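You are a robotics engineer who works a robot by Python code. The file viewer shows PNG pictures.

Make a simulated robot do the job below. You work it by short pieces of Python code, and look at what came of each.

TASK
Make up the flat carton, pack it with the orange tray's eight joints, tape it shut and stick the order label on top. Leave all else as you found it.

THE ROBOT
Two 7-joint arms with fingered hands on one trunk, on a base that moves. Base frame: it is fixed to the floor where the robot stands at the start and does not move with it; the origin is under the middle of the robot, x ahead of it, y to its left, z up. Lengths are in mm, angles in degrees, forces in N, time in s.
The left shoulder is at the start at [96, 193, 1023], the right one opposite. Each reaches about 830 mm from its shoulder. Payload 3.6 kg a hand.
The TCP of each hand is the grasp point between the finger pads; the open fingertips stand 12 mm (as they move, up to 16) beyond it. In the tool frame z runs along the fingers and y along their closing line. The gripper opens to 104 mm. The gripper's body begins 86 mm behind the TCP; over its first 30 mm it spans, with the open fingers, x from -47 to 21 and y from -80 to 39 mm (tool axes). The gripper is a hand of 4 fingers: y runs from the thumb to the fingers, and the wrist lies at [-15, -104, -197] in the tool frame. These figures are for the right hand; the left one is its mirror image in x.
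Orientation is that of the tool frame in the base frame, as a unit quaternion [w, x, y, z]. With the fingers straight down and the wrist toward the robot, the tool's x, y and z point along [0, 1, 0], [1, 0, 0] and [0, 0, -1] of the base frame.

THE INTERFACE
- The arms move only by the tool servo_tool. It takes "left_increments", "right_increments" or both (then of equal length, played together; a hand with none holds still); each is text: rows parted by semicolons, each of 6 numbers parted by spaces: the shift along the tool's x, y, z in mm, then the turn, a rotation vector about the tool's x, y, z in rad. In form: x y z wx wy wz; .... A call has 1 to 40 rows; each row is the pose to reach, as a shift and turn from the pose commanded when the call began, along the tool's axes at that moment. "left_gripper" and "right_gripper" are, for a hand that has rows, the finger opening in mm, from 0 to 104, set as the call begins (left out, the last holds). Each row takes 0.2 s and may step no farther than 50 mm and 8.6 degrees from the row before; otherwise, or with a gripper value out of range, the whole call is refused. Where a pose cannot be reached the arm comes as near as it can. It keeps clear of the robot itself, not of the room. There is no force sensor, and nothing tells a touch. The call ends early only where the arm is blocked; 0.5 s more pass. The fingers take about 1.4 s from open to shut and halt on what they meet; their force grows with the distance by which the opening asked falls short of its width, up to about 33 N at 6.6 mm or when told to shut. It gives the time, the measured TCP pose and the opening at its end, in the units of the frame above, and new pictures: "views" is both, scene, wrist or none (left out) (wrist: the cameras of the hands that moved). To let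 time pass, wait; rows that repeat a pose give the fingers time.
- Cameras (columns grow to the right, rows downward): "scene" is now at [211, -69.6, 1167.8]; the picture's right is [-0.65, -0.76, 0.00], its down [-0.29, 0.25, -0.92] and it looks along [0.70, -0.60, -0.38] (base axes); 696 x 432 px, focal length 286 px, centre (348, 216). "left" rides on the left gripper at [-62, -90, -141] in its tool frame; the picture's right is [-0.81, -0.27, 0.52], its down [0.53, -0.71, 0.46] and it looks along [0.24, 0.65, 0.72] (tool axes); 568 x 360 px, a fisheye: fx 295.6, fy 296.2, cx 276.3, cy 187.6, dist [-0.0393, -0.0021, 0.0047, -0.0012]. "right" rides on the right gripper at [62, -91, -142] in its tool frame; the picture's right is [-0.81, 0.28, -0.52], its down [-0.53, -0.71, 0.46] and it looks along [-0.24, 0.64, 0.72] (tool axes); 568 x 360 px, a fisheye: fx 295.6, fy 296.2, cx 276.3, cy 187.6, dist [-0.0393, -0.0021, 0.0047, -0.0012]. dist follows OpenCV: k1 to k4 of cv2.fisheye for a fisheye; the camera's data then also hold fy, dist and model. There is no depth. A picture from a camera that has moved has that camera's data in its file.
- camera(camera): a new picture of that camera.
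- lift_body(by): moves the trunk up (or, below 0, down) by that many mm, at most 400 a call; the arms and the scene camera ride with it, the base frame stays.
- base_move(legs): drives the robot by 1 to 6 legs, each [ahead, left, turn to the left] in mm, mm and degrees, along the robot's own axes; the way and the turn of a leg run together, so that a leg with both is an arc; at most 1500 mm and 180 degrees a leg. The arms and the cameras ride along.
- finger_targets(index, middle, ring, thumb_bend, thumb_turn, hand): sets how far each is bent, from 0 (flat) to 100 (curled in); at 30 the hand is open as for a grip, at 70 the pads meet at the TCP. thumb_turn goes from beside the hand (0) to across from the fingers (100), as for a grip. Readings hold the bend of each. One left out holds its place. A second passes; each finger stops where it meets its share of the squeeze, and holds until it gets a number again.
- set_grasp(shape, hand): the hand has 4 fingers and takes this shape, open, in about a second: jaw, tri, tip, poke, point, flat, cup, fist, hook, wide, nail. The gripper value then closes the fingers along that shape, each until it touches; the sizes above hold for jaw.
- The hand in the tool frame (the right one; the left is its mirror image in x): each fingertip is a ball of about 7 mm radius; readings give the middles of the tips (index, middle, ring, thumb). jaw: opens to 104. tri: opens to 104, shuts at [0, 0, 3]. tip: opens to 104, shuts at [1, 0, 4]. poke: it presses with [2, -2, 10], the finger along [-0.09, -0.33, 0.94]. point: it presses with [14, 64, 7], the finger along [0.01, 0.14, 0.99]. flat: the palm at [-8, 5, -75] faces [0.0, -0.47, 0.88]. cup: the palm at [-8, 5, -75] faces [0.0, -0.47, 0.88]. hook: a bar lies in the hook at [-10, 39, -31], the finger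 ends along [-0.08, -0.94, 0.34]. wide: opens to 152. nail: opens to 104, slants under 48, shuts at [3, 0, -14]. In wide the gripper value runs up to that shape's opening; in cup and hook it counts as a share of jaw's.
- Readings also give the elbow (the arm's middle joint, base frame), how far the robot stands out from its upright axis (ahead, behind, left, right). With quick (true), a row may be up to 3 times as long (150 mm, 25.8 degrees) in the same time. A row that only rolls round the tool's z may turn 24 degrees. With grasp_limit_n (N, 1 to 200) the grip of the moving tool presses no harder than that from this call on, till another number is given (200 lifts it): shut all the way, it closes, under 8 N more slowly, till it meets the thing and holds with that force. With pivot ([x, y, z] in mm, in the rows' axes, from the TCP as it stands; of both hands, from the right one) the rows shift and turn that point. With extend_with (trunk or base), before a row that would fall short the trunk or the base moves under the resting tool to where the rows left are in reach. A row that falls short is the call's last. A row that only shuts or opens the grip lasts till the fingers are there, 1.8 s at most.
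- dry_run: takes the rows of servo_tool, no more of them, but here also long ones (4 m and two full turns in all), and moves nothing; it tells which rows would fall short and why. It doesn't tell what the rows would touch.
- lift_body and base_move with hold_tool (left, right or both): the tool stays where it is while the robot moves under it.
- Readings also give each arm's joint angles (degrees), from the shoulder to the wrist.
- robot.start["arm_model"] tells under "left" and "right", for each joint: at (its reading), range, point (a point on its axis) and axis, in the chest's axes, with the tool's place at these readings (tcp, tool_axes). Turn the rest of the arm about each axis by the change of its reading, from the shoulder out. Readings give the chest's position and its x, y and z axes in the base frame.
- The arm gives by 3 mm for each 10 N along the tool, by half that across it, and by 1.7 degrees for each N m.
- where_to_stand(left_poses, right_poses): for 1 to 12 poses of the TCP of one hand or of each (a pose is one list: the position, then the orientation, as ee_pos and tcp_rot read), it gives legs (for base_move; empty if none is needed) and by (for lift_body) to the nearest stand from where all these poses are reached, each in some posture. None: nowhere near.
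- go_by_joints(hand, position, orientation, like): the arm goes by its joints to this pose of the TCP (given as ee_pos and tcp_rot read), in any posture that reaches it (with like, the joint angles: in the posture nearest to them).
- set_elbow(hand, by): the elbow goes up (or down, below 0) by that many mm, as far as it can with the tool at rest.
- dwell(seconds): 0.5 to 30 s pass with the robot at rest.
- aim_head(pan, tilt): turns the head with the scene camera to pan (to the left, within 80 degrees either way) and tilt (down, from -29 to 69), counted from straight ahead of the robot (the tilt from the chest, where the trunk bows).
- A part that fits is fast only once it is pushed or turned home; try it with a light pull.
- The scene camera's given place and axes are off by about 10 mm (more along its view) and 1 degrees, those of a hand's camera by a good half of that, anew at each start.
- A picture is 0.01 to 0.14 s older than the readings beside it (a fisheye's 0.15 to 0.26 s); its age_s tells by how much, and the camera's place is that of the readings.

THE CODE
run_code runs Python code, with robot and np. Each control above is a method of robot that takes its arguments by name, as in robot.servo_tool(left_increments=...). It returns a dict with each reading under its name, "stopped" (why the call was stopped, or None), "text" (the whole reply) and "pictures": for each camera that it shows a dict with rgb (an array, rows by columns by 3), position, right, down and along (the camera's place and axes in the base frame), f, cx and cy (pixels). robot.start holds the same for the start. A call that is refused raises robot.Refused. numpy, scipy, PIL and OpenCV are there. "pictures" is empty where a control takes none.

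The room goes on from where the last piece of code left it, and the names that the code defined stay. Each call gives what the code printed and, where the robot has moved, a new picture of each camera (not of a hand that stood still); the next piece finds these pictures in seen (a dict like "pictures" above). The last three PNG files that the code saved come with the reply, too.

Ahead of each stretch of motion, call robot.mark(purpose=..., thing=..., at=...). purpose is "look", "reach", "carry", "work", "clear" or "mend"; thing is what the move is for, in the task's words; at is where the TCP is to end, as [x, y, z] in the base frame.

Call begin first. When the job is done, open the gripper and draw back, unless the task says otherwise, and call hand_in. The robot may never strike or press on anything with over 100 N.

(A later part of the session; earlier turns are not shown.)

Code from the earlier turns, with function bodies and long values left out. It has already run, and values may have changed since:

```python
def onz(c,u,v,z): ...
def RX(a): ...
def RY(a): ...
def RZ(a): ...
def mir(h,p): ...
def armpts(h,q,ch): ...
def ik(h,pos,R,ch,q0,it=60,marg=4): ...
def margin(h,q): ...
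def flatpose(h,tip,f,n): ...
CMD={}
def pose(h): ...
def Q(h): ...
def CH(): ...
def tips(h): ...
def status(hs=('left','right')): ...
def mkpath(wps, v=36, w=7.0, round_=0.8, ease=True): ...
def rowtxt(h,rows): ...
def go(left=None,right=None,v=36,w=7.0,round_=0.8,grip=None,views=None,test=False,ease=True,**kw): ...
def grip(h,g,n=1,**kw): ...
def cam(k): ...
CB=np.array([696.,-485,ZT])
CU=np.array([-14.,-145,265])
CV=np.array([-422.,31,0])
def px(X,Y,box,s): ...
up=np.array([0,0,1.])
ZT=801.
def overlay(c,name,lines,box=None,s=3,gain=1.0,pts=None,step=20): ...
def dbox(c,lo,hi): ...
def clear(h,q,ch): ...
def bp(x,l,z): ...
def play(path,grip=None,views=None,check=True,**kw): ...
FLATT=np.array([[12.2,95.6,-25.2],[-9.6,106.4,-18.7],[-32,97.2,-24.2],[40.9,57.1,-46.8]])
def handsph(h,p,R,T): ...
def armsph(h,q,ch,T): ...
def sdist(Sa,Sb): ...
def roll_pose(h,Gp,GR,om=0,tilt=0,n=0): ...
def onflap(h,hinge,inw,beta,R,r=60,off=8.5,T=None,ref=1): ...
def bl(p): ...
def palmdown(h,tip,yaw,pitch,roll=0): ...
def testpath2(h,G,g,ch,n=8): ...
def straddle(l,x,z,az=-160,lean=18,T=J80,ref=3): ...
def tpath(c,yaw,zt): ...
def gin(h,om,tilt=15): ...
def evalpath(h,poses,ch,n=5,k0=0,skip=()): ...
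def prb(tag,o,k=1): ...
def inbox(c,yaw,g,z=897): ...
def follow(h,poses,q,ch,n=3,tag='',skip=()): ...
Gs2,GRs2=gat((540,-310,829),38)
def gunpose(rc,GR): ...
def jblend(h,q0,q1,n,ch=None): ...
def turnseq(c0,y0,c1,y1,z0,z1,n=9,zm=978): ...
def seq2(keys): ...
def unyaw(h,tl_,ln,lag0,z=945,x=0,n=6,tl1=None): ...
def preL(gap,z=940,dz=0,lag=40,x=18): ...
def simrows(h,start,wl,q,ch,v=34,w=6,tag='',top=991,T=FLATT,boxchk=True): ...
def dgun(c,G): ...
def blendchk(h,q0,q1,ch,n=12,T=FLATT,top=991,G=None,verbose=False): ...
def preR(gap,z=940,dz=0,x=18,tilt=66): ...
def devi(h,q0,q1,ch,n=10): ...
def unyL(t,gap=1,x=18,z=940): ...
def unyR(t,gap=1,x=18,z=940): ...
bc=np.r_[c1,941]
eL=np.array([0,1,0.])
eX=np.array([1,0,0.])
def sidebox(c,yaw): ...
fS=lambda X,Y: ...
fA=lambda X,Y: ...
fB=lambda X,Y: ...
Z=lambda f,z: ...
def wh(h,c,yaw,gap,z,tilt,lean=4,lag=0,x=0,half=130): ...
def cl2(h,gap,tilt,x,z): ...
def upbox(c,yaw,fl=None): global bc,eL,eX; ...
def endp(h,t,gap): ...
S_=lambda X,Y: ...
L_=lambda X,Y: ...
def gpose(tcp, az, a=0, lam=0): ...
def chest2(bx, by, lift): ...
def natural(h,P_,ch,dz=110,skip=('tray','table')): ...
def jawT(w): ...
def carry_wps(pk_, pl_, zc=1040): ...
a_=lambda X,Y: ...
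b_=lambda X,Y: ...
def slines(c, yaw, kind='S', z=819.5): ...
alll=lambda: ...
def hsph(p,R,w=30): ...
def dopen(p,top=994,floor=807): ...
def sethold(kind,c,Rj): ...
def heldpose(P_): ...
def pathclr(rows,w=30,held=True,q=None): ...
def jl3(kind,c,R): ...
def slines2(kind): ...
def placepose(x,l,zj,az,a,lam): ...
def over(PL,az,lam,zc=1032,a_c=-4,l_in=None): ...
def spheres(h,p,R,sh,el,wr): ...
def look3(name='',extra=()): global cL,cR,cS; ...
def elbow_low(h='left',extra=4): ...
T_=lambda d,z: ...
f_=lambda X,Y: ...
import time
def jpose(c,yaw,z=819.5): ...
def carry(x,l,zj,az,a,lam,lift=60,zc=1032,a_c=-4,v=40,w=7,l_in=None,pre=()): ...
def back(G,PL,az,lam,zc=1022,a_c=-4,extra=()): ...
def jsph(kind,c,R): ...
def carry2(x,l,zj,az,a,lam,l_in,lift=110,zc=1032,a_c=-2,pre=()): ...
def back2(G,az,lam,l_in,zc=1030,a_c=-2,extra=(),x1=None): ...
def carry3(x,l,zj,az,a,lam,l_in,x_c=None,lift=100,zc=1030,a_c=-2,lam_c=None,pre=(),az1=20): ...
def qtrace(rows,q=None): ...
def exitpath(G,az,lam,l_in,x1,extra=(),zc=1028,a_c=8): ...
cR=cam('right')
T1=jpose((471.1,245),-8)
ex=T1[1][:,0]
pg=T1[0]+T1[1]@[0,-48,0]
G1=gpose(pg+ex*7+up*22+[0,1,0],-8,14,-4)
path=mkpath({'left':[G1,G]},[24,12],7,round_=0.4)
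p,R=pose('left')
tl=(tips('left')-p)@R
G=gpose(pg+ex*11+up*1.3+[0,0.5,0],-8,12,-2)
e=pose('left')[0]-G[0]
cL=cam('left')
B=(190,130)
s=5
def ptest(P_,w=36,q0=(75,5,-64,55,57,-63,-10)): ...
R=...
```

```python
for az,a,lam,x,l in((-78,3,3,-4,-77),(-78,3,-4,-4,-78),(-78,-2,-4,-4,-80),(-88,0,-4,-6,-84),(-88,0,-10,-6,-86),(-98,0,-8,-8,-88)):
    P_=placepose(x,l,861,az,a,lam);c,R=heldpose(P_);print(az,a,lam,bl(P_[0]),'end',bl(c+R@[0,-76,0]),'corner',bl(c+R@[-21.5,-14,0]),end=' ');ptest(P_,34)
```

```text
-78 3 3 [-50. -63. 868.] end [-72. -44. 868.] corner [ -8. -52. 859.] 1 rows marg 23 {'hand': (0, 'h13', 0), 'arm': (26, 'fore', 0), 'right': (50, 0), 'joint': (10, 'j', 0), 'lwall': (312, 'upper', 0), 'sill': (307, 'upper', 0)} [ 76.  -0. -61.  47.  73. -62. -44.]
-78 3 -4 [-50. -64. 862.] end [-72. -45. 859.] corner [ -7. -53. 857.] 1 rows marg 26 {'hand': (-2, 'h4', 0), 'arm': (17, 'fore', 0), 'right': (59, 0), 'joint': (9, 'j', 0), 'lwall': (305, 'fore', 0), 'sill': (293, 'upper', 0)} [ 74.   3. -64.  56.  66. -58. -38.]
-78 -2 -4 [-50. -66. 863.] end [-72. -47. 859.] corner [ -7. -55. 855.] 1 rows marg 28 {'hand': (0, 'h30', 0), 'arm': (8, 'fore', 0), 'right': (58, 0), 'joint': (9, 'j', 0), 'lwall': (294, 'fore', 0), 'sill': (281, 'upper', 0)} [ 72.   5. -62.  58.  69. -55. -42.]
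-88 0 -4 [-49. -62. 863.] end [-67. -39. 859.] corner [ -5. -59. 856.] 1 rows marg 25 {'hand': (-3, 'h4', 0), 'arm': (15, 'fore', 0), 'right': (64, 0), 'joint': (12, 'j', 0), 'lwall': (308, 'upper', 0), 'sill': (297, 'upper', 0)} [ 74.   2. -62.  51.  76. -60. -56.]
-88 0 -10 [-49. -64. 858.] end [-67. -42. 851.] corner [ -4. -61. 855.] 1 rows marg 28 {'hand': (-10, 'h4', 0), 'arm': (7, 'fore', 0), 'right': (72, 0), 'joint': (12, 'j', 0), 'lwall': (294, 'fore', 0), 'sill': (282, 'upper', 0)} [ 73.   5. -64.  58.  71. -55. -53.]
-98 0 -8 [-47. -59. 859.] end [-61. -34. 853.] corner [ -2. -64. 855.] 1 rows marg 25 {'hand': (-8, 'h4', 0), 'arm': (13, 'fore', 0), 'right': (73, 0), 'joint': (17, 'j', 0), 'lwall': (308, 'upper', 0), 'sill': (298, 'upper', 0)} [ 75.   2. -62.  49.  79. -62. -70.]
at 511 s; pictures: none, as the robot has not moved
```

```python
PL=placepose(-6,-76,862,-80,3,2);x0,l0,z0=bl(PL[0]);p=CMD['left'][0]
W=[gpose(p+[4,-4,45],-9,18,-7),gpose((505,155,950),-20,20,-6),gpose(bp(-20,200,1022),-38,14,-3),gpose(bp(-20,125,1038),-56,8,0),gpose(bp(-25,40,1016),-70,6,2),gpose(bp(-36,-28,945),-78,4,2),(bp(x0+3,l0+9,z0+22),PL[1]),PL]
path=mkpath({'left':W},[26,38,40,40,40,38,30,16],7);pathclr(path['left'],30);qtrace(path['left'][:9])
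print(robot.dry_run(left_increments=rowtxt('left',path['left']))['text'][:200])
```

```text
21 rows marg 18 {'hand': (3, 'h4', 19), 'arm': (26, 'fore', 20), 'right': (53, 17), 'joint': (8, 'j', 20), 'lwall': (25, 'fore', 0), 'sill': (65, 'fore', 0)} [ 76.   0. -62.  48.  74. -62. -45.]
[ 31. 327. 827.] [ 44.  67. -59. 119.  34. -60.  50.] 25 25 65
[ 32. 325. 845.] [ 47.  66. -59. 121.  37. -67.  48.] 23 27 66
[ 32. 317. 872.] [ 52.  64. -58. 122.  42. -75.  45.] 22 31 69
[ 31. 302. 903.] [ 57.  62. -57. 123.  47. -80.  41.] 21 35 73
[ 29. 284. 935.] [ 62.  60. -56. 124.  52. -85.  37.] 20 42 79
[ 20. 263. 963.] [ 66.  57. -55. 124.  56. -88.  34.] 20 51 86
[  4. 238. 987.] [ 69.  53. -54. 126.  59. -90.  31.] 18 62 95
[ -11.  212. 1010.] [ 72.  49. -54. 126.  61. -91.  28.] 18 76 109
[ -19.  186. 1024.] [ 74.  46. -54. 124.  64. -90.  24.] 20 90 123
every row is in reach
left fingertips at the last pose, as now bent (base frame): [[643.0, -177.0, 865.0], [658.0, -174.0, 865.0], [675.0, -174.0, 869.0], [640.0, -136.0, 868.0]]
at 511 s; pictures: scene
```

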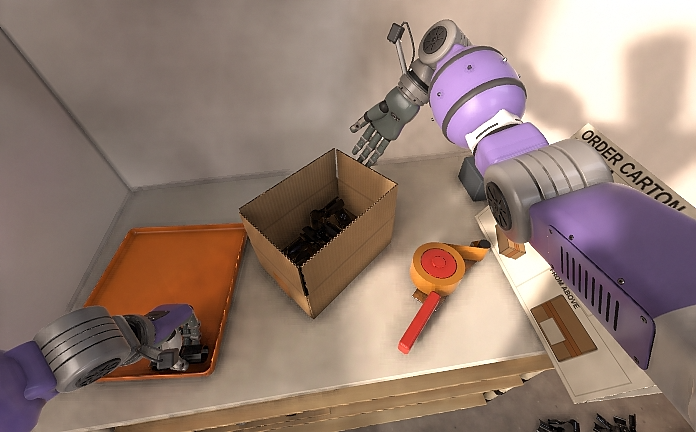

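```python
robot.mark(purpose='carry',thing='tee joint into the carton',at=[float(x) for x in PL[0]])
play(path)
status(('left',));print(bl(pose('left')[0]),[bl(t) for t in tips('left')])
look3(extra=jl3('T',*heldpose(pose('left'))))
```

```text
left tcp [ 643.7 -164.3  870.4] err [-2.4 -2.   2.2] rot [ 0.1 -0.2  0.1] q [ 75.   0. -61.  50.  72. -63. -44.] el [418.3, 106.1, 1104.9] w 13.4 {}
t 515.9 base [105.5, -65.5, 0.1] chest [129.7, -63.5, 1265.8]
[-55. -61. 870.] [array([-67., -68., 866.]), array([-51., -77., 864.]), array([-36., -82., 869.]), array([-41., -37., 869.])]
at 516 s; pictures: scene, left, s.png, r.png, l.png
```

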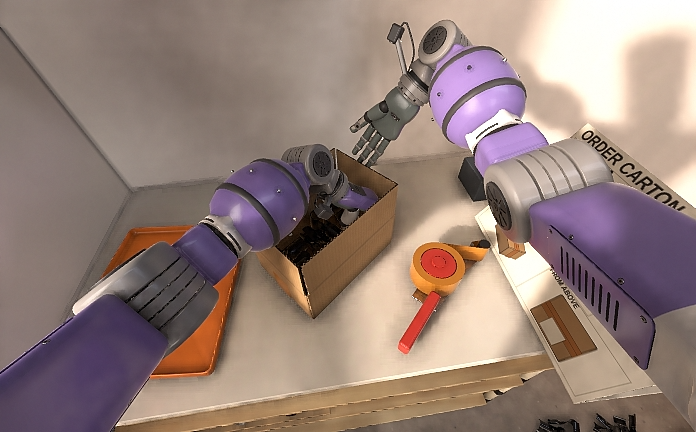

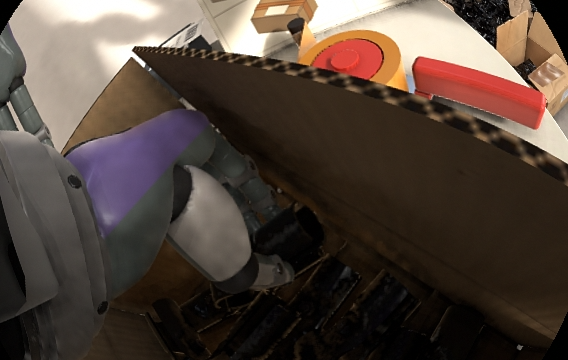

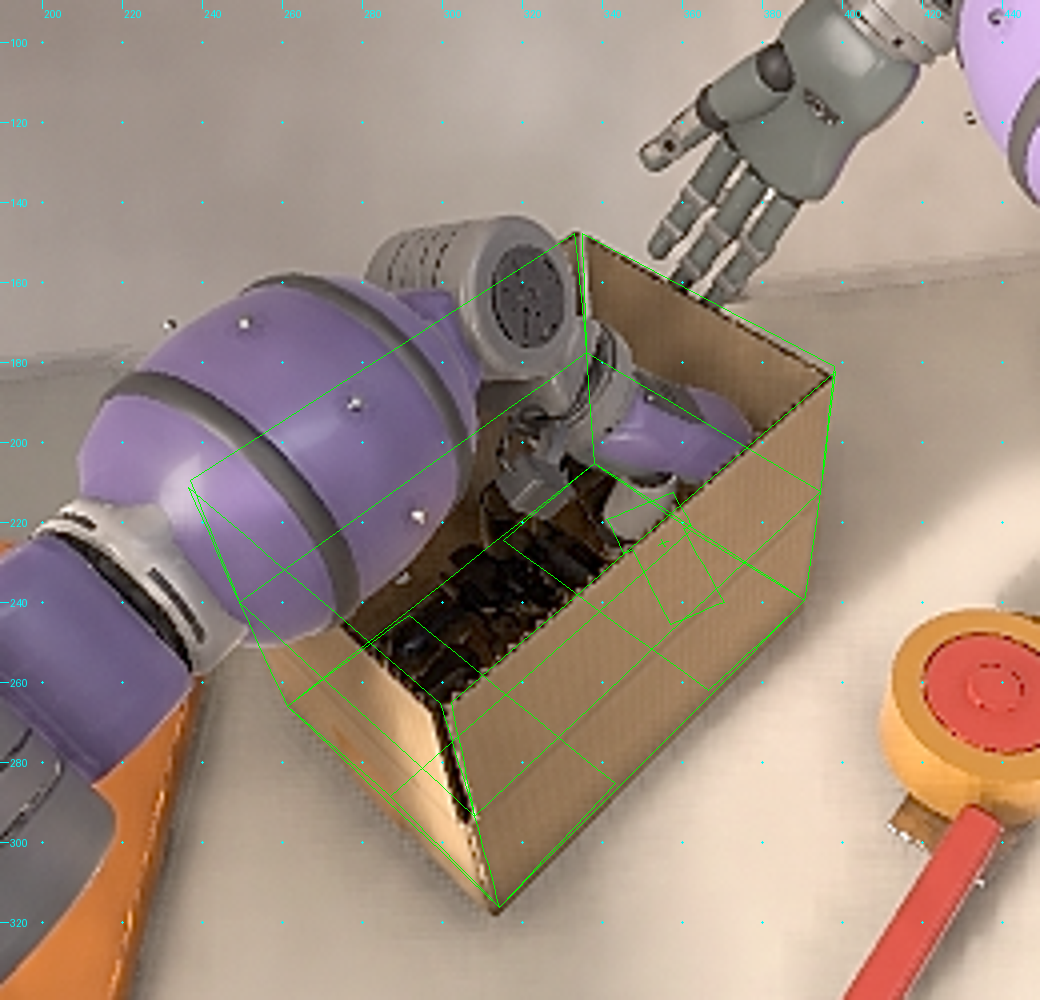

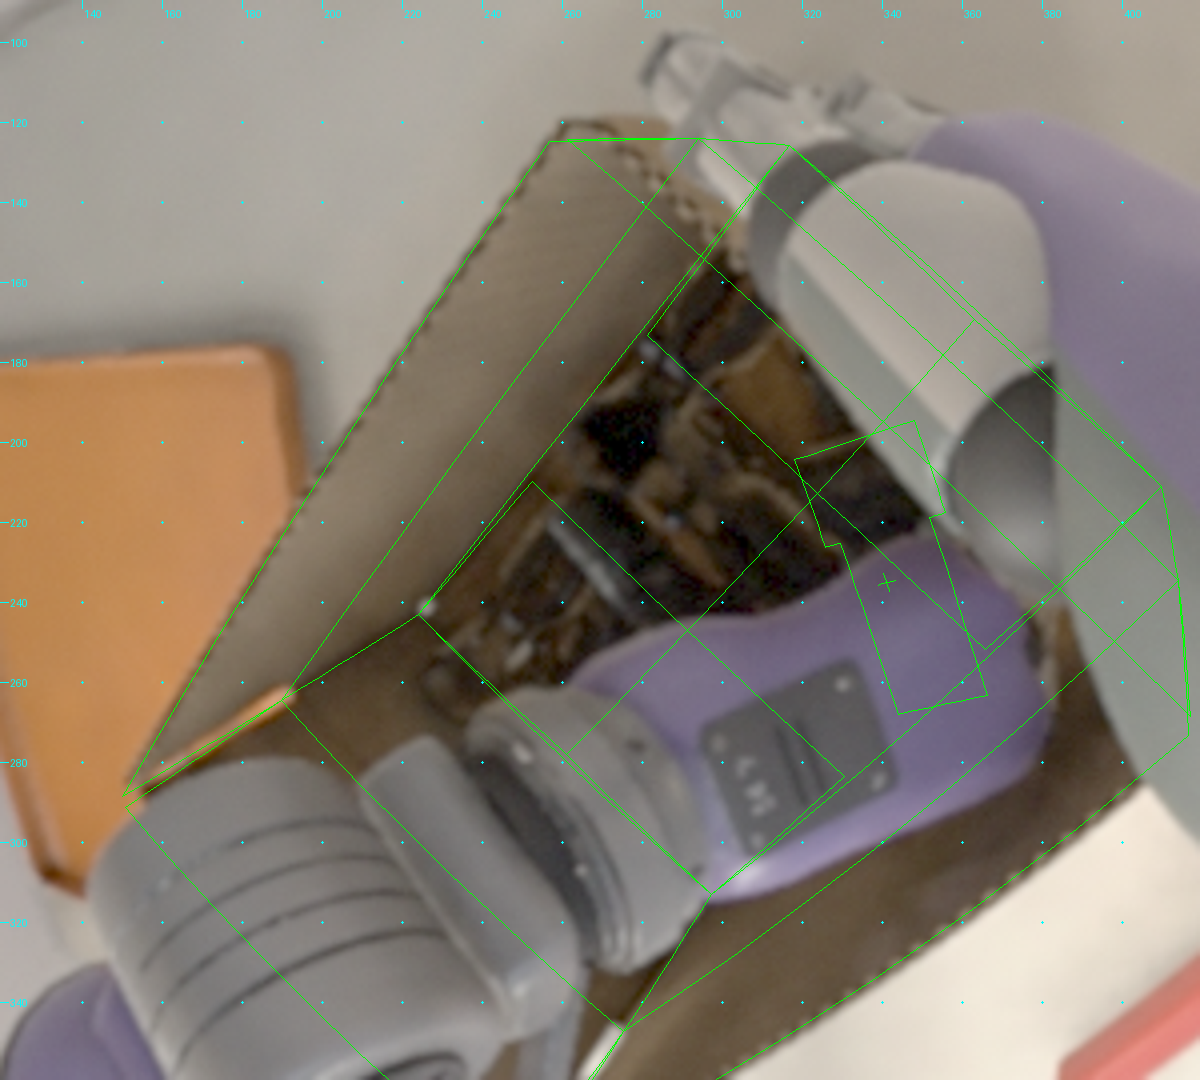

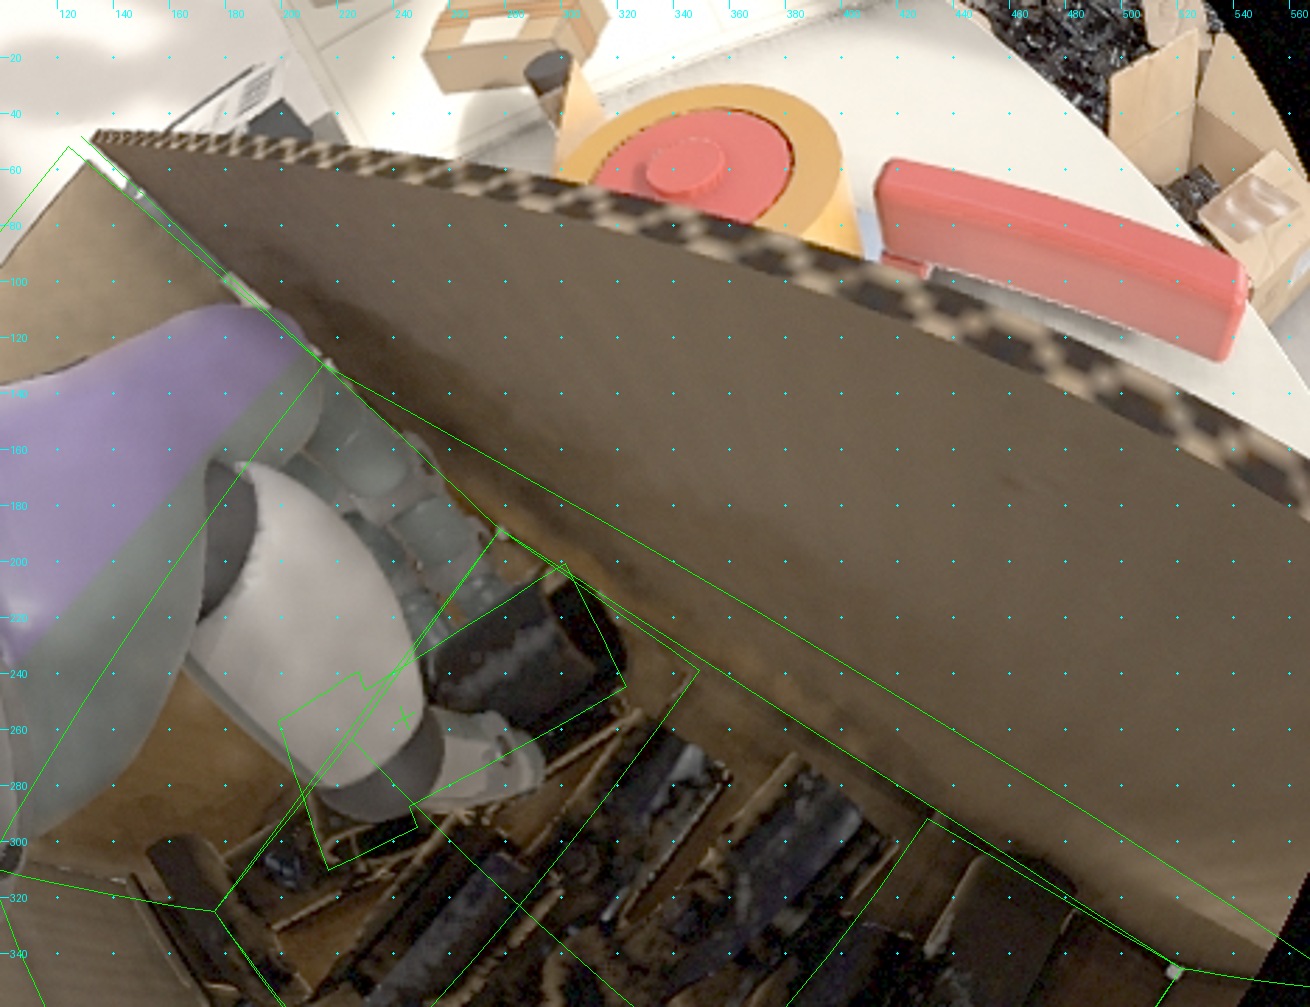

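```python
P1=(PL[0]-up*6+eL*2+eX*3,PL[1])
robot.mark(purpose='clear',thing='tee joint in the carton',at=[float(x) for x in P1[0]])
play({'left':[P1,P1,P1]},grip={'left':37})
status(('left',));print(bl(pose('left')[0]),[bl(t) for t in tips('left')])
look3()
```

```text
left tcp [ 645.9 -159.4  863.9] err [-1.3 -0.5  1.7] rot [ 0.3 -0.2  0.1] q [ 75.   0. -60.  48.  72. -63. -46.] el [417.4, 105.4, 1099.9] w 37.9 {}
t 517.0 base [105.5, -65.5, 0.1] chest [130.1, -63.6, 1265.7]
[-50. -58. 864.] [array([-66., -78., 858.]), array([-51., -83., 857.]), array([-36., -91., 862.]), array([-33., -29., 862.])]
at 517 s; pictures: scene, left, s.png, r.png, l.png
```

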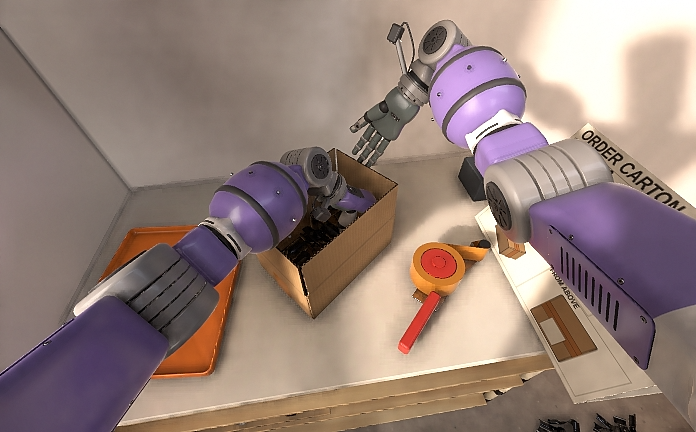

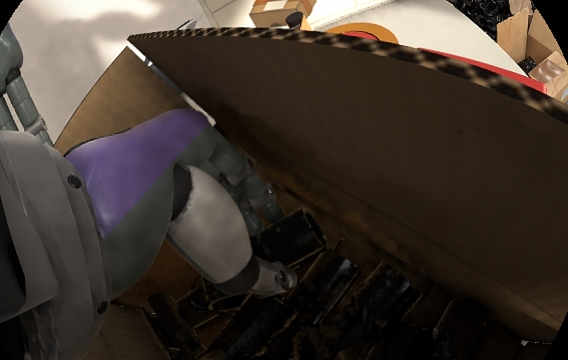

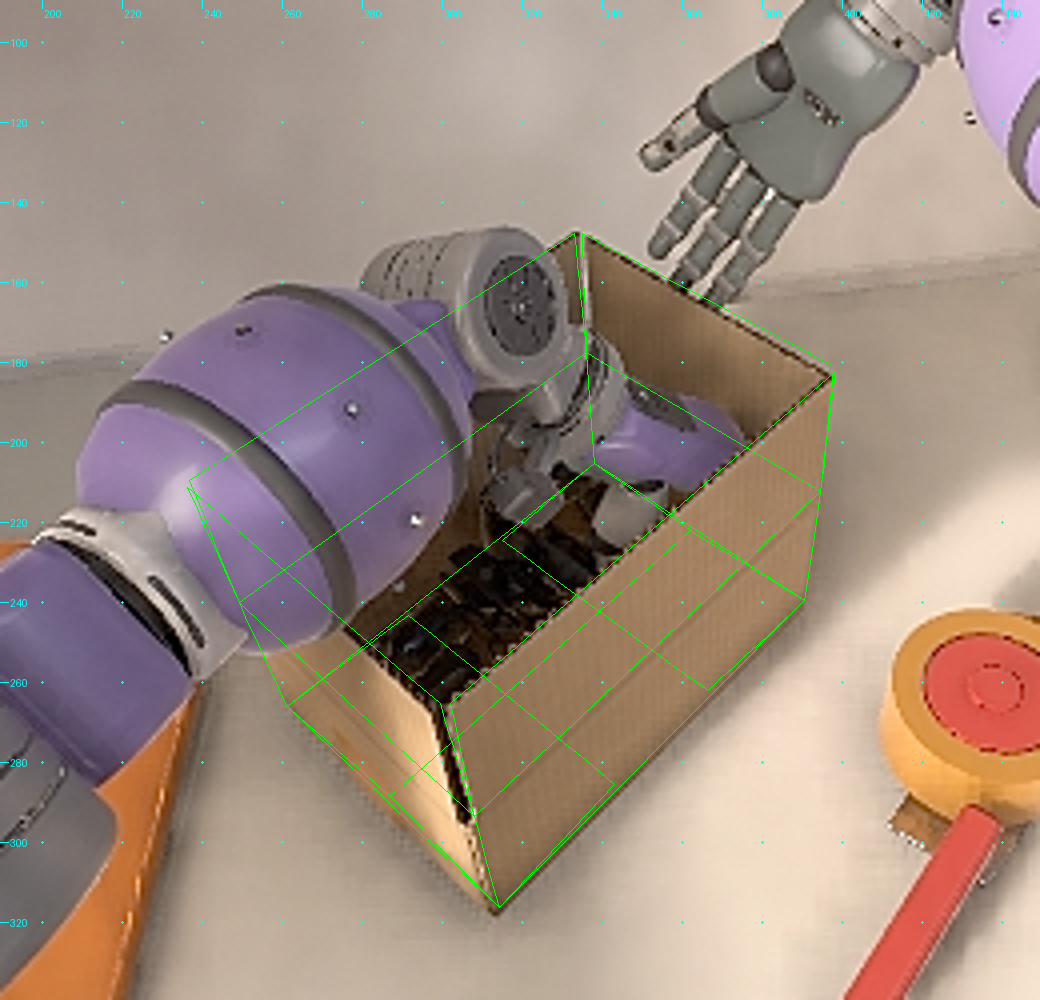

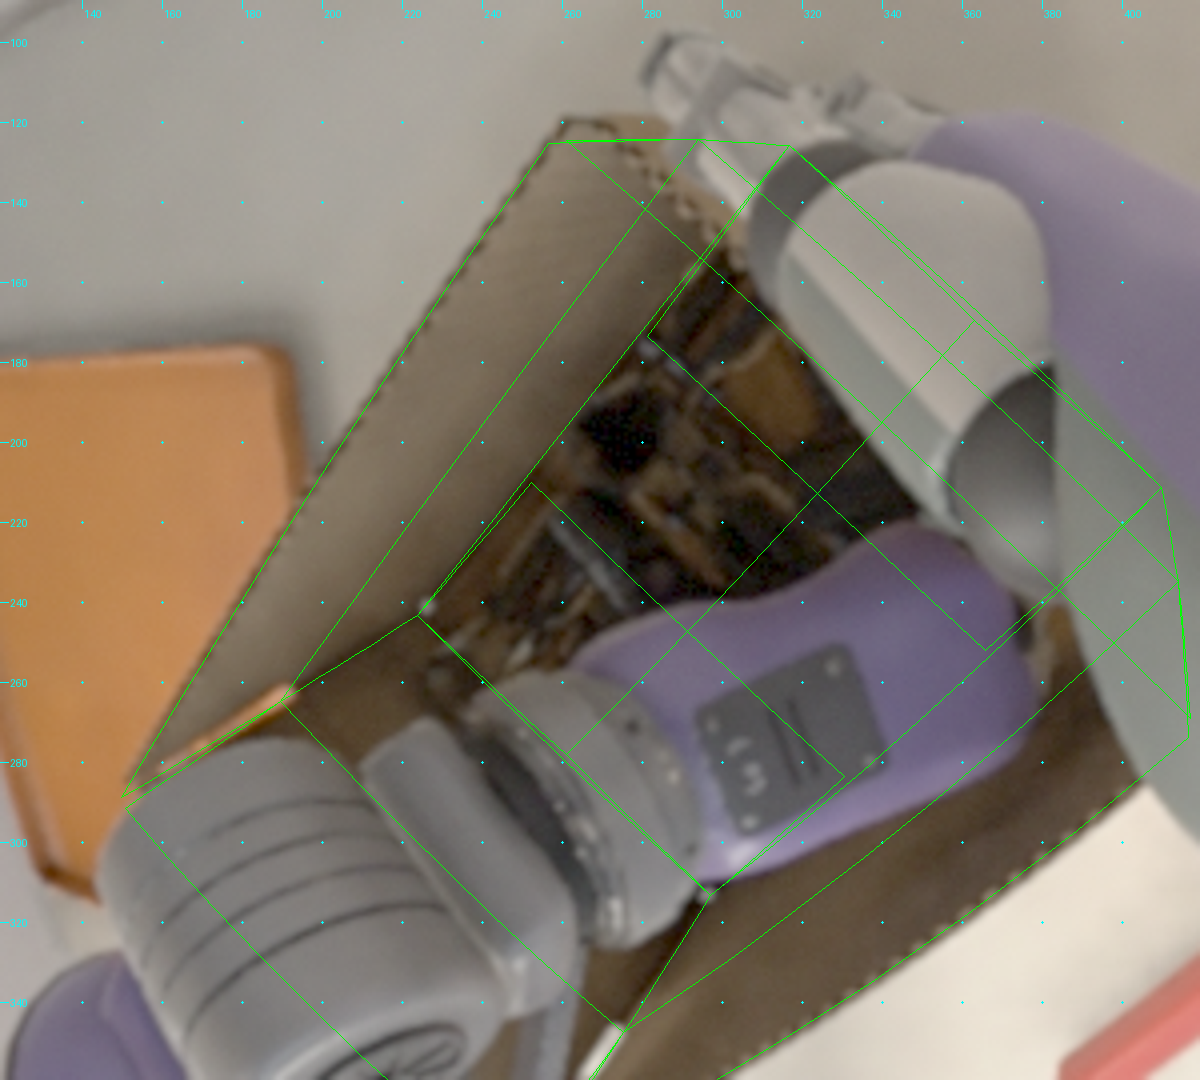

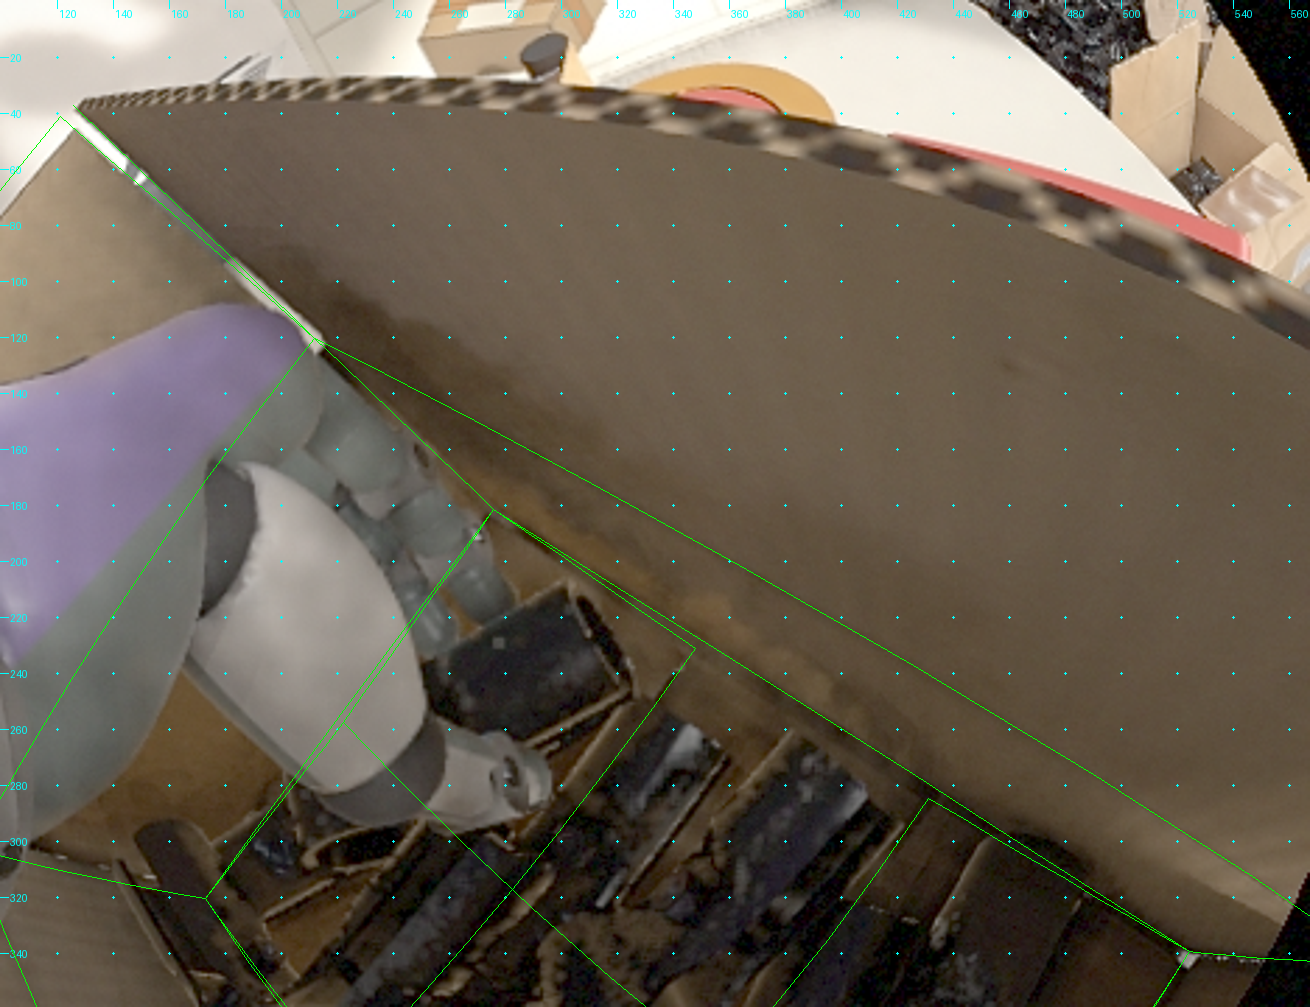

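```python
p,R=CMD['left'];x0,l0,z0=bl(p)
TP0=gpose((757,306,822),-8,6,-2);TH=(TP0[0]+up*70,TP0[1])
W=[(bp(x0+3,l0+6,z0+32),R),gpose(bp(-34,-22,945),-77,4,2),gpose(bp(-15,45,1014),-66,6,0),gpose(bp(10,130,1030),-50,6,0),gpose(bp(110,195,1005),-28,6,-2),gpose((750,290,925),-10,6,-2),TH]
path=mkpath({'left':W},[24,36,40,40,40,40,30],7);q=pathclr(path['left'],44,held=False)
q=pathclr([TP0],100,held=False,q=q)
print(robot.dry_run(left_increments=rowtxt('left',path['left']+[TP0]))['text'][:300])
print(len(path['left']));qtrace(path['left'][7:])
```

```text
20 rows marg 24 {'hand': (4, 'h12', 0), 'arm': (24, 'fore', 0), 'right': (52, 1), 'lwall': (70, 'fore', 12), 'sill': (99, 'fore', 12)} [ 77.  34. -46.  40.  60. -55. -13.]
1 rows marg 10 {'hand': (158, 'h31', 0), 'arm': (174, 'fore', 0), 'right': (324, 0), 'lwall': (104, 'fore', 0), 'sill': (221, 'fore', 0)} [ 80.  23. -43.  12.  66. -42. -32.]
left hand would fall short: row 21 (row 21: the arm is stretched; short by 6.0 mm and 0.0 degrees; the last pose is in reach with the trunk moved by -100.0 mm; with extend_with the robot looks for a place from which the rows are in reach)
left fingertips at the last pose, as now bent (base frame): [
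20
[  -0.   95. 1023.] [ 77.  34. -53. 104.  67. -81.   1.] 34 141 167
[  15.  127. 1027.] [ 75.  40. -51. 109.  66. -81.   7.] 34 114 140
[  42.  151. 1022.] [ 73.  44. -50. 110.  65. -80.  10.] 34 95 122
[  73.  171. 1014.] [ 71.  48. -48. 109.  63. -79.  12.] 35 81 110
[ 105.  189. 1006.] [ 70.  50. -48. 106.  61. -77.  14.] 38 72 102
[139. 201. 993.] [ 69.  51. -47. 101.  60. -74.  12.] 41 70 100
[174. 208. 979.] [ 69.  50. -47.  93.  59. -72.   9.] 43 73 102
[210. 215. 964.] [ 70.  48. -47.  84.  59. -69.   6.] 46 80 107
[246. 223. 950.] [ 72.  45. -47.  74.  59. -66.   2.] 49 90 116
[281. 230. 935.] [ 74.  42. -47.  62.  59. -63.  -3.] 52 105 133
[307. 237. 916.] [ 76.  38. -47.  50.  59. -59.  -8.] 48 103 152
[319. 242. 898.] [ 77.  35. -47.  42.  60. -56. -12.] 40 101 164
[322. 243. 892.] [ 77.  34. -46.  40.  60. -55. -13.] 38 101 168
at 517 s; pictures: scene
```

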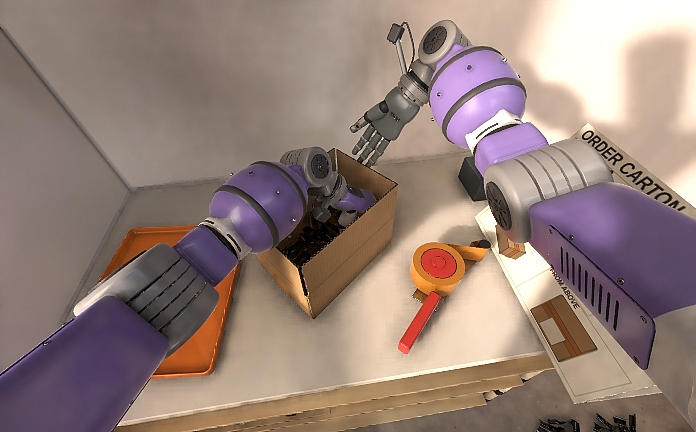

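```python
ZC=904.
print(CB,CU,CV)
J104=np.array([[6,59,3],[-11,59,4],[-28,60,0],[0,-60,2.]])
def dtop(p,near=0,far=0,sn=0,sf=0):
    q=np.array([(p-bp(0,0,0))@eX,(p-bp(0,0,0))@eL,p[2]-ZC]);q[1]+=0.038*q[0];ds=[]
    if min(near,far)>80: ds.append(dbox(q,[-91.5,-131.5,ZT-ZC],[91.5,131.5,3]))
    else: ds.append(dbox(q,[-91.5,-131.5,ZT-ZC],[91.5,131.5,0]))
    for s,b in((-1,near),(1,far)):
        b=np.radians(b);e=np.array([-s*np.sin(b),np.cos(b)]);d=np.array([q[0]-s*90,q[2]]);ds.append(dbox(np.array([d@e,q[1],d@[e[1],-e[0]]]),[0,-130,-1.5],[90,130,1.5]))
    for s,b in((1,sn),(-1,sf)):
        b=np.radians(b);e=np.array([-s*np.sin(b),np.cos(b)]);d=np.array([q[1]-s*130,q[2]]);ds.append(dbox(np.array([d@e,q[0],d@[e[1],-e[0]]]),[0,-87,-1.5],[90,87,1.5]))
    return min(ds)
def sflap(s,b,x,r,o=8.5):
    b=np.radians(b);return bp(x,s*(130-r*np.sin(b)+o*np.cos(b))-0.038*x,ZC+r*np.cos(b)+o*np.sin(b))
def Lshort(b,x=20,r=64,o=8.5,a=0,lam=0,az=-52.5):
    R=gpose((0,0,0),az,a,lam)[1];return sflap(1,b,x,r,o)-R@mir('left',J104[3]),R
def Rshort(b,x=20,r=62,o=8.5,tilt=25,lean=10,lag=0):
    Rm=RZ(37.5-lag)@RX(lean)@RY(-tilt);R=flatpose('right',np.zeros(3),Rm@[0,0,-1],Rm@[0,1,0])[1]
    return onflap('right',bp(x,-130-0.038*x,ZC),eL,b,R,r,o,ref=1)
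def simpair(L,R_,ql,qr,ch,fl=None,Tl=J104,Tr=FLATT,tag='',gun=True,verbose=False):
    n=max(len(L),len(R_));W={};G=(Gs2,GRs2)
    def put(k,v,i,nm=''):
        if v<W.get(k,(999,))[0]: W[k]=(round(v),i,nm)
    for i in range(n):
        if i<len(L): ql,e=ik('left',*L[i],ch,ql,it=25,marg=1);put('-eL',-e,i);put('mL',margin('left',ql),i)
        if i<len(R_): qr,e=ik('right',*R_[i],ch,qr,it=25,marg=1);put('-eR',-e,i);put('mR',margin('right',qr),i)
        Sl=armsph('left',ql,ch,Tl);Sr=armsph('right',qr,ch,Tr);d=sdist(Sl,Sr);put('LR',d[0],i,d[1]+'/'+d[2])
        for h,q,S in(('left',ql,Sl),('right',qr,Sr)):
            for k,v in clear(h,q,ch).items():
                if k!='tray': put(h[0]+k,v[0],i,v[1])
            if fl is not None:
                f=fl[i] if isinstance(fl,list) else fl
                v=min((dtop(c,*f)-r,nm) for c,r,nm in S if nm!='fing');put(h[0]+'box',v[0],i,v[1])
                v=min((dtop(c,*f)-r,nm) for c,r,nm in S if nm=='fing');put(h[0]+'fing',v[0],i,v[1])
            if gun and h=='right': v=min((dgun(c,G)-r,nm) for c,r,nm in S);put('rgun',v[0],i,v[1])
        if verbose: print(i,np.round(ql),np.round(qr))
    print(tag,{k:v for k,v in W.items() if v[0]<45 and not(k[0]=='-' and v[0]>-1)},'\n    L',np.round(ql),np.round(armpts('left',ql,ch)[3]),'R',np.round(qr),np.round(armpts('right',qr,ch)[3]));return ql,qr
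print(np.round(CH()[0]),chest2(105.5,-65.5,235)[0])
for lift in (165,200):
    ch=chest2(105.5,-65.5,lift)
    qr0,e=ik('right',*CMD['right'],ch,Q('right'),it=60,marg=1);print(lift,'park',np.round(qr0),round(e,1))
    ql0,e=ik('left',*Lshort(0),ch,np.array([70,35,-50,100,60,-70,5.]),it=60,marg=1)
    bs=[(0,0),(18,18),(35,35),(35,60),(40,88),(65,90),(90,90)]
    for tilt in (25,40):
        simpair([Lshort(a) for a,b in bs],[Rshort(b,r=62-20*b/90,tilt=tilt) for a,b in bs],ql0,qr0,ch,[(0,0,a,b) for a,b in bs],tag=f'{lift} tilt{tilt}')
```

```text
[ 696.  -485.   797.5] [ -14. -145.  265.] [-422.   31.    0.]
[ 130.  -64. 1266.] [ 126.5  -63.9 1266.2]
165 park [  92.   14.  -14.   57.   61. -110.   68.] 0.1
165 tilt25 {'mL': (35, 1, ''), 'mR': (1, 0, ''), 'LR': (20, 6, 'fing/fing'), 'lbox': (23, 6, 'palm'), 'lfing': (-9, 0, 'fing'), 'rbox': (30, 6, 'palm'), 'rfing': (-1, 6, 'fing')} 
    L [ 82.  24. -53.  93.  57. -73.   1.] [ 427.  232. 1028.] R [  77.   12.  -10.   74.   64. -111.   78.] [ 429. -316. 1010.]
165 tilt40 {'mL': (35, 1, ''), 'mR': (9, 0, ''), 'LR': (20, 6, 'fing/fing'), 'lbox': (23, 6, 'palm'), 'lfing': (-9, 0, 'fing'), 'rbox': (1, 4, 'palm'), 'rfing': (-1, 6, 'fing')} 
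    L [ 82.  24. -53.  93.  57. -73.   1.] [ 427.  232. 1028.] R [  65.   14.   -3.   88.   68. -102.   73.] [ 385. -329.  963.]
200 park [  87.   13.  -15.   51.   60. -105.   63.] 0.4
200 tilt25 {'mL': (39, 0, ''), 'mR': (6, 1, ''), 'LR': (20, 6, 'fing/fing'), 'lbox': (23, 6, 'palm'), 'lfing': (-8, 0, 'fing'), 'rbox': (30, 6, 'palm'), 'rfing': (-1, 6, 'fing')} 
    L [ 76.  23. -55.  87.  56. -67.  -3.] [ 410.  226. 1058.] R [  72.   12.  -12.   67.   63. -106.   72.] [ 414. -315. 1046.]
200 tilt40 {'mL': (39, 0, ''), 'mR': (13, 0, ''), 'LR': (20, 6, 'fing/fing'), 'lbox': (23, 6, 'palm'), 'lfing': (-8, 0, 'fing'), 'rbox': (1, 4, 'palm'), 'rfing': (-1, 6, 'fing')} 
    L [ 76.  23. -55.  87.  56. -67.  -3.] [ 410.  226. 1058.] R [ 59.  14.  -5.  82.  67. -98.  67.] [ 368. -329.  998.]
at 517 s; pictures: none, as the robot has not moved
```

```python
t0=time.time()
for lift in (165,190,215):
    ch=chest2(105.5,-65.5,lift)
    for om in (-15,-25,-35):
        o=testpath2('right',tpath(bc,37.5,906),gin('right',om,15),ch,n=5)
        if o:
            b=o[0];print(lift,om,'marg',round(b[1]),'err',round(b[2],1),{k:v for k,v in b[3].items() if v<50},np.round(b[4][0]),np.round(b[4][len(b[4])-1]))
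        else: print(lift,om,'none')
    P_=roll_pose('right',Gs2,GRs2,-24,15,1)
    o=natural('right',P_,ch)
    print('   pick',[(round(x[0]),np.round(x[1]).tolist(),round(x[3])) for x in o[:1]])
print(time.time()-t0)
```

```text
165 -15 marg 14 err 0.3 {'table': 44} [ 48.  12. -12. 100. -10. -58. 137.] [ 31.  -5. -63. 100. -95. -75. 157.]
165 -25 marg 14 err 0.3 {} [ 50.   9.  -6. 100.  -2. -65. 132.] [ 31.  -7. -63. 104. -87. -78. 156.]
165 -35 marg 14 err 0.3 {} [ 54.  11.  -6.  99.   7. -73. 136.] [ 39.  -5. -69. 107. -73. -90. 158.]
   pick [(50, [10.0, 29.0, 7.0, 130.0, 32.0, -59.0, 0.0], 2)]
190 -15 marg 1 err 74.1 {'table': -13, 'tray': 39} [ 108.   41. -118.   95.    3.  -59. -136.] [  73.    1. -109.   91.  -50. -114. -171.]
190 -25 marg 8 err 0.3 {} [ 47.  13. -11.  95.  -2. -60. 138.] [ 28.  -6. -62.  99. -87. -77. 162.]
190 -35 marg 7 err 0.4 {} [ 50.   0.   4.  94.   1. -68. 124.] [ 20. -13. -55. 103. -87. -69. 160.]
   pick [(57, [7.0, 33.0, 2.0, 125.0, 29.0, -52.0, 5.0], 6)]
215 -15 marg 3 err 0.2 {'table': 44} [ 51.  29. -38.  88. -11. -51. 169.] [ 40.   0. -77.  88. -81. -91. 169.]
215 -25 marg 2 err 0.3 {} [ 44.  13. -13.  89.  -3. -54. 141.] [ 23.  -7. -59.  93. -90. -73. 168.]
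215 -35 marg 2 err 0.3 {} [ 47.  13. -10.  88.   7. -61. 139.] [ 26.  -7. -61.  97. -79. -78. 167.]
   pick [(66, [5.0, 34.0, -2.0, 119.0, 28.0, -46.0, 5.0], 11)]
8.768074750900269
at 517 s; pictures: none, as the robot has not moved
```

```python
ch=chest2(105.5,-65.5,172)
qr0,e=ik('right',*CMD['right'],ch,Q('right'),it=60,marg=1)
res=[]
for tilt in (25,35,45,55):
  for lean in (10,22,34):
    for lag in (0,15,30):
        q=qr0.copy();mm=999;db=999;df=999;dl=999
        for a,b in [(0,0),(35,35),(35,60),(40,88),(90,90)]:
            P_=Rshort(b,r=62-18*b/90,tilt=tilt,lean=lean,lag=lag);q,e=ik('right',*P_,ch,q,it=40,marg=1);mm=min(mm,margin('right',q)-5*e)
            S=armsph('right',q,ch,FLATT);f=(0,0,a,b)
            db=min(db,min(dtop(c,*f)-r for c,r,nm in S if nm!='fing'));df=min(df,min(dtop(c,*f)-r for c,r,nm in S if nm=='fing'))
        dl=sdist(handsph('left',*Lshort(90),J104)+spheres('left',*Lshort(90),*([Lshort(90)[0]]*3))[-4:],S)[0]
        res.append((min(mm,22)+min(db,15)+min(df,0)*3+min(dl,15),tilt,lean,lag,round(mm),round(db),round(df),dl,np.round(q).tolist()))
res.sort(reverse=True)
for r in res[:10]: print(r)
```

```text
(np.float64(34.4923564589414), 25, 22, 15, 7, 15, -1, 17, [69.0, 11.0, -3.0, 78.0, 66.0, -104.0, 90.0])
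(np.float64(33.611962264131904), 25, 10, 15, 7, 24, -1, 17, [69.0, 11.0, -10.0, 86.0, 59.0, -104.0, 93.0])
(np.float64(32.76042628591495), 25, 10, 30, 12, 22, -1, 10, [65.0, 10.0, -11.0, 96.0, 50.0, -99.0, 109.0])
(np.float64(30.854390464812848), 35, 10, 15, 13, 6, -1, 16, [61.0, 12.0, -6.0, 97.0, 58.0, -97.0, 90.0])
(np.float64(29.34688361078612), 25, 34, 15, 7, 10, -1, 17, [70.0, 11.0, 3.0, 69.0, 73.0, -104.0, 87.0])
(np.float64(29.226880475926002), 35, 34, 0, 3, 14, -1, 18, [73.0, 12.0, 3.0, 59.0, 77.0, -108.0, 71.0])
(np.float64(29.150741637444252), 25, 22, 30, 14, 8, -1, 10, [62.0, 10.0, -2.0, 93.0, 59.0, -97.0, 105.0])
(np.float64(28.91110895978665), 25, 10, 0, 2, 30, -1, 18, [76.0, 12.0, -11.0, 73.0, 64.0, -110.0, 77.0])
(np.float64(27.26685231277562), 35, 10, 0, 5, 10, -1, 18, [68.0, 13.0, -6.0, 83.0, 67.0, -104.0, 74.0])
(np.float64(27.079409041602773), 25, 22, 0, 0, 28, -1, 18, [79.0, 12.0, -6.0, 59.0, 70.0, -111.0, 74.0])
at 517 s; pictures: none, as the robot has not moved
```

```python
def lflap(s,b,l,r,o=8.5,zc=None):
    b=np.radians(b);zc=ZC+2.5*np.sin(b) if zc is None else zc;return bp(s*(90-r*np.sin(b)+o*np.cos(b)),l,zc+r*np.cos(b)+o*np.sin(b))
def JT(w): return np.array([[5.5,w/2+7,4.],[-11,w/2+7.5,4.5],[-27.5,w/2+7,1.5],[-0.3,-w/2-7.5,3.5]])
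def Rlong(b,l=-65,r=62,o=8.5,yaw=30,pitch=40,roll=0):
    R=palmdown('right',np.zeros(3),yaw,pitch,roll)[1];return onflap('right',bp(-90,l,ZC+2.5*np.sin(np.radians(b))),eX,b,R,r,o,ref=1)
def LfarT(b,l=60,r=55,o=8.5,az=-124.5,a=0,lam=14,w=80):
    R=gpose((0,0,0),az,a,lam)[1];return lflap(1,b,l,r,o)-R@mir('left',JT(w)[3]),R
def LfarF(b,l=60,r=55,o=8.5,az=30,a=0,lam=0,w=80):
    R=gpose((0,0,0),az,a,lam)[1];return onflap('left',bp(90,l,ZC+2.5*np.sin(np.radians(b))),-eX,b,R,r,o,T=JT(w),ref=1)
ch=chest2(105.5,-65.5,172)
qlS=np.array([81,24,-53,92,57,-72,0.]);qrS=np.array([65,11,-7,90,58,-100,92.])
for yaw,pitch in((30,30),(30,45),(15,40),(40,40)):
    bs=[0,20,45,70,90]
    q0,e=ik('right',*Rlong(0,yaw=yaw,pitch=pitch),ch,np.array([30,30,0,120,0,-40,0.]),it=80,marg=1)
    simpair([Lshort(90)],[Rlong(b,yaw=yaw,pitch=pitch) for b in bs],qlS,q0,ch,[(b,0,90,90) for b in bs],tag=f'near yaw{yaw} pitch{pitch}')
print(straddle(48,40,915,-162,14)[1].round(2));print(gpose((0,0,0),-124.5,0,14)[1].round(2));print(gpose((0,0,0),-124.5,0,-14)[1].round(2))
```

```text
near yaw30 pitch30 {'mL': (43, 0, ''), 'mR': (6, 0, ''), 'LR': (28, 4, 'fing/fing'), 'lbox': (23, 0, 'palm'), 'lfing': (-3, 0, 'fing'), 'rcard': (29, 0, 'fore'), 'rfing': (-1, 0, 'fing')} 
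    L [ 81.  23. -53.  92.  57. -72.   0.] [ 423.  232. 1034.] R [ 47.  31. -21. 124.  39. -92.  10.] [ 298. -406.  945.]
near yaw30 pitch45 {'mL': (43, 0, ''), 'mR': (3, 0, ''), 'LR': (28, 4, 'fing/fing'), 'lbox': (23, 0, 'palm'), 'lfing': (-3, 0, 'fing'), 'rfing': (-1, 0, 'fing')} 
    L [ 81.  23. -53.  92.  57. -72.   0.] [ 423.  232. 1034.] R [  67.   33.  -35.  115.   51. -104.   19.] [ 368. -414. 1004.]
near yaw15 pitch40 {'mL': (43, 0, ''), 'mR': (3, 1, ''), 'LR': (25, 4, 'fing/fing'), 'lbox': (23, 0, 'palm'), 'lfing': (-3, 0, 'fing'), 'rfing': (-1, 0, 'fing')} 
    L [ 81.  23. -53.  92.  57. -72.   0.] [ 423.  232. 1034.] R [  65.   32.  -39.  122.   40. -104.   39.] [ 361. -408.  992.]
near yaw40 pitch40 {'mL': (43, 0, ''), 'mR': (8, 0, ''), 'LR': (28, 4, 'fing/fing'), 'lbox': (23, 0, 'palm'), 'lfing': (-3, 0, 'fing'), 'rcard': (39, 0, 'fore'), 'rfing': (-1, 0, 'fing')} 
    L [ 81.  23. -53.  92.  57. -72.   0.] [ 423.  232. 1034.] R [ 61.  34. -27. 115.  52. -99.   3.] [ 345. -419.  986.]
[[ 0.8 -0.6  0.2]
 [-0.6 -0.8 -0.1]
 [ 0.2  0.  -1. ]]
[[ 0.8 -0.6 -0.2]
 [-0.6 -0.8  0.1]
 [-0.2 -0.  -1. ]]
[[ 0.8 -0.6  0.2]
 [-0.6 -0.8 -0.1]
 [ 0.2  0.  -1. ]]
at 517 s; pictures: none, as the robot has not moved
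```

```python
res=[];Sl=armsph('left',qlS,ch,J104)
for yaw in (30,45,60,75):
  for pitch in (15,25,35,50):
    for roll in (-25,0,25):
        bs=[0,30,60,90];Ps=[Rlong(b,yaw=yaw,pitch=pitch,roll=roll,l=-60) for b in bs]
        best=None
        for seed in ([40,30,-15,120,35,-80,10],[70,45,-50,115,55,-85,15]):
            q,e=ik('right',*Ps[0],ch,np.array(seed,float),it=60,marg=1);mm=999;db=999;dl=999;dc=999;q00=q.copy()
            for b,P_ in zip(bs,Ps):
                q,e=ik('right',*P_,ch,q,it=30,marg=1);mm=min(mm,margin('right',q)-5*e);S=armsph('right',q,ch,FLATT)
                db=min(db,min(dtop(c,b,0,90,90)-r for c,r,nm in S if nm!='fing'),min(dtop(c,b,0,90,90)-r for c,r,nm in S if nm=='fing')*3+15);dl=min(dl,sdist(S,Sl)[0])
                cl_=clear('right',q,ch);dc=min(dc,cl_['card'][0],cl_['table'][0],min(dgun(c,(Gs2,GRs2))-r for c,r,nm in S))
            sc=min(mm,22)+min(db,15)+min(dl,20)+min(dc,40)*.6
            if best is None or sc>best[0]: best=(round(sc),yaw,pitch,roll,round(mm),round(db),dl,round(dc),np.round(q00).tolist(),np.round(q).tolist())
        res.append(best)
res.sort(reverse=True)
for r in res[:12]: print(r)
```

```text
(78, 75, 50, -25, 23, 12, 32, 53, [85.0, 57.0, -48.0, 113.0, 79.0, -91.0, -48.0], [86.0, 42.0, -54.0, 97.0, 69.0, -87.0, -51.0])
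(78, 75, 35, 25, 22, 12, 36, 41, [75.0, 55.0, -38.0, 99.0, 99.0, -92.0, -19.0], [78.0, 42.0, -44.0, 84.0, 91.0, -89.0, -24.0])
(76, 60, 50, -25, 20, 12, 36, 51, [84.0, 57.0, -47.0, 120.0, 74.0, -93.0, -28.0], [85.0, 43.0, -54.0, 105.0, 63.0, -89.0, -31.0])
(74, 75, 35, 0, 30, 12, 36, 33, [74.0, 60.0, -40.0, 106.0, 93.0, -83.0, -38.0], [78.0, 45.0, -46.0, 91.0, 84.0, -81.0, -41.0])
(71, 75, 50, 0, 15, 12, 36, 65, [86.0, 52.0, -46.0, 106.0, 85.0, -100.0, -28.0], [87.0, 39.0, -52.0, 90.0, 76.0, -95.0, -33.0])
(71, 60, 50, 0, 15, 12, 36, 58, [83.0, 53.0, -44.0, 113.0, 81.0, -99.0, -9.0], [84.0, 41.0, -51.0, 99.0, 72.0, -95.0, -13.0])
(70, 75, 25, 25, 30, 12, 36, 27, [68.0, 58.0, -35.0, 97.0, 106.0, -83.0, -29.0], [73.0, 44.0, -41.0, 82.0, 98.0, -82.0, -33.0])
(70, 45, 50, 25, 14, 12, 36, 51, [76.0, 51.0, -36.0, 116.0, 85.0, -100.0, 30.0], [78.0, 40.0, -44.0, 103.0, 75.0, -96.0, 25.0])
(70, 45, 50, -25, 14, 12, 36, 56, [84.0, 54.0, -48.0, 125.0, 68.0, -99.0, -7.0], [84.0, 42.0, -55.0, 111.0, 58.0, -94.0, -11.0])
(69, 75, 15, 25, 20, 12, 36, 29, [51.0, 42.0, -8.0, 94.0, 98.0, -95.0, -34.0], [60.0, 33.0, -17.0, 79.0, 90.0, -91.0, -41.0])
(69, 60, 50, 25, 12, 12, 36, 60, [81.0, 50.0, -40.0, 108.0, 89.0, -102.0, 10.0], [82.0, 39.0, -46.0, 94.0, 80.0, -98.0, 5.0])
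(69, 45, 50, 0, 13, 12, 36, 57, [81.0, 52.0, -42.0, 120.0, 77.0, -101.0, 11.0], [81.0, 40.0, -50.0, 106.0, 67.0, -96.0, 7.0])
at 517 s; pictures: none, as the robot has not moved
```

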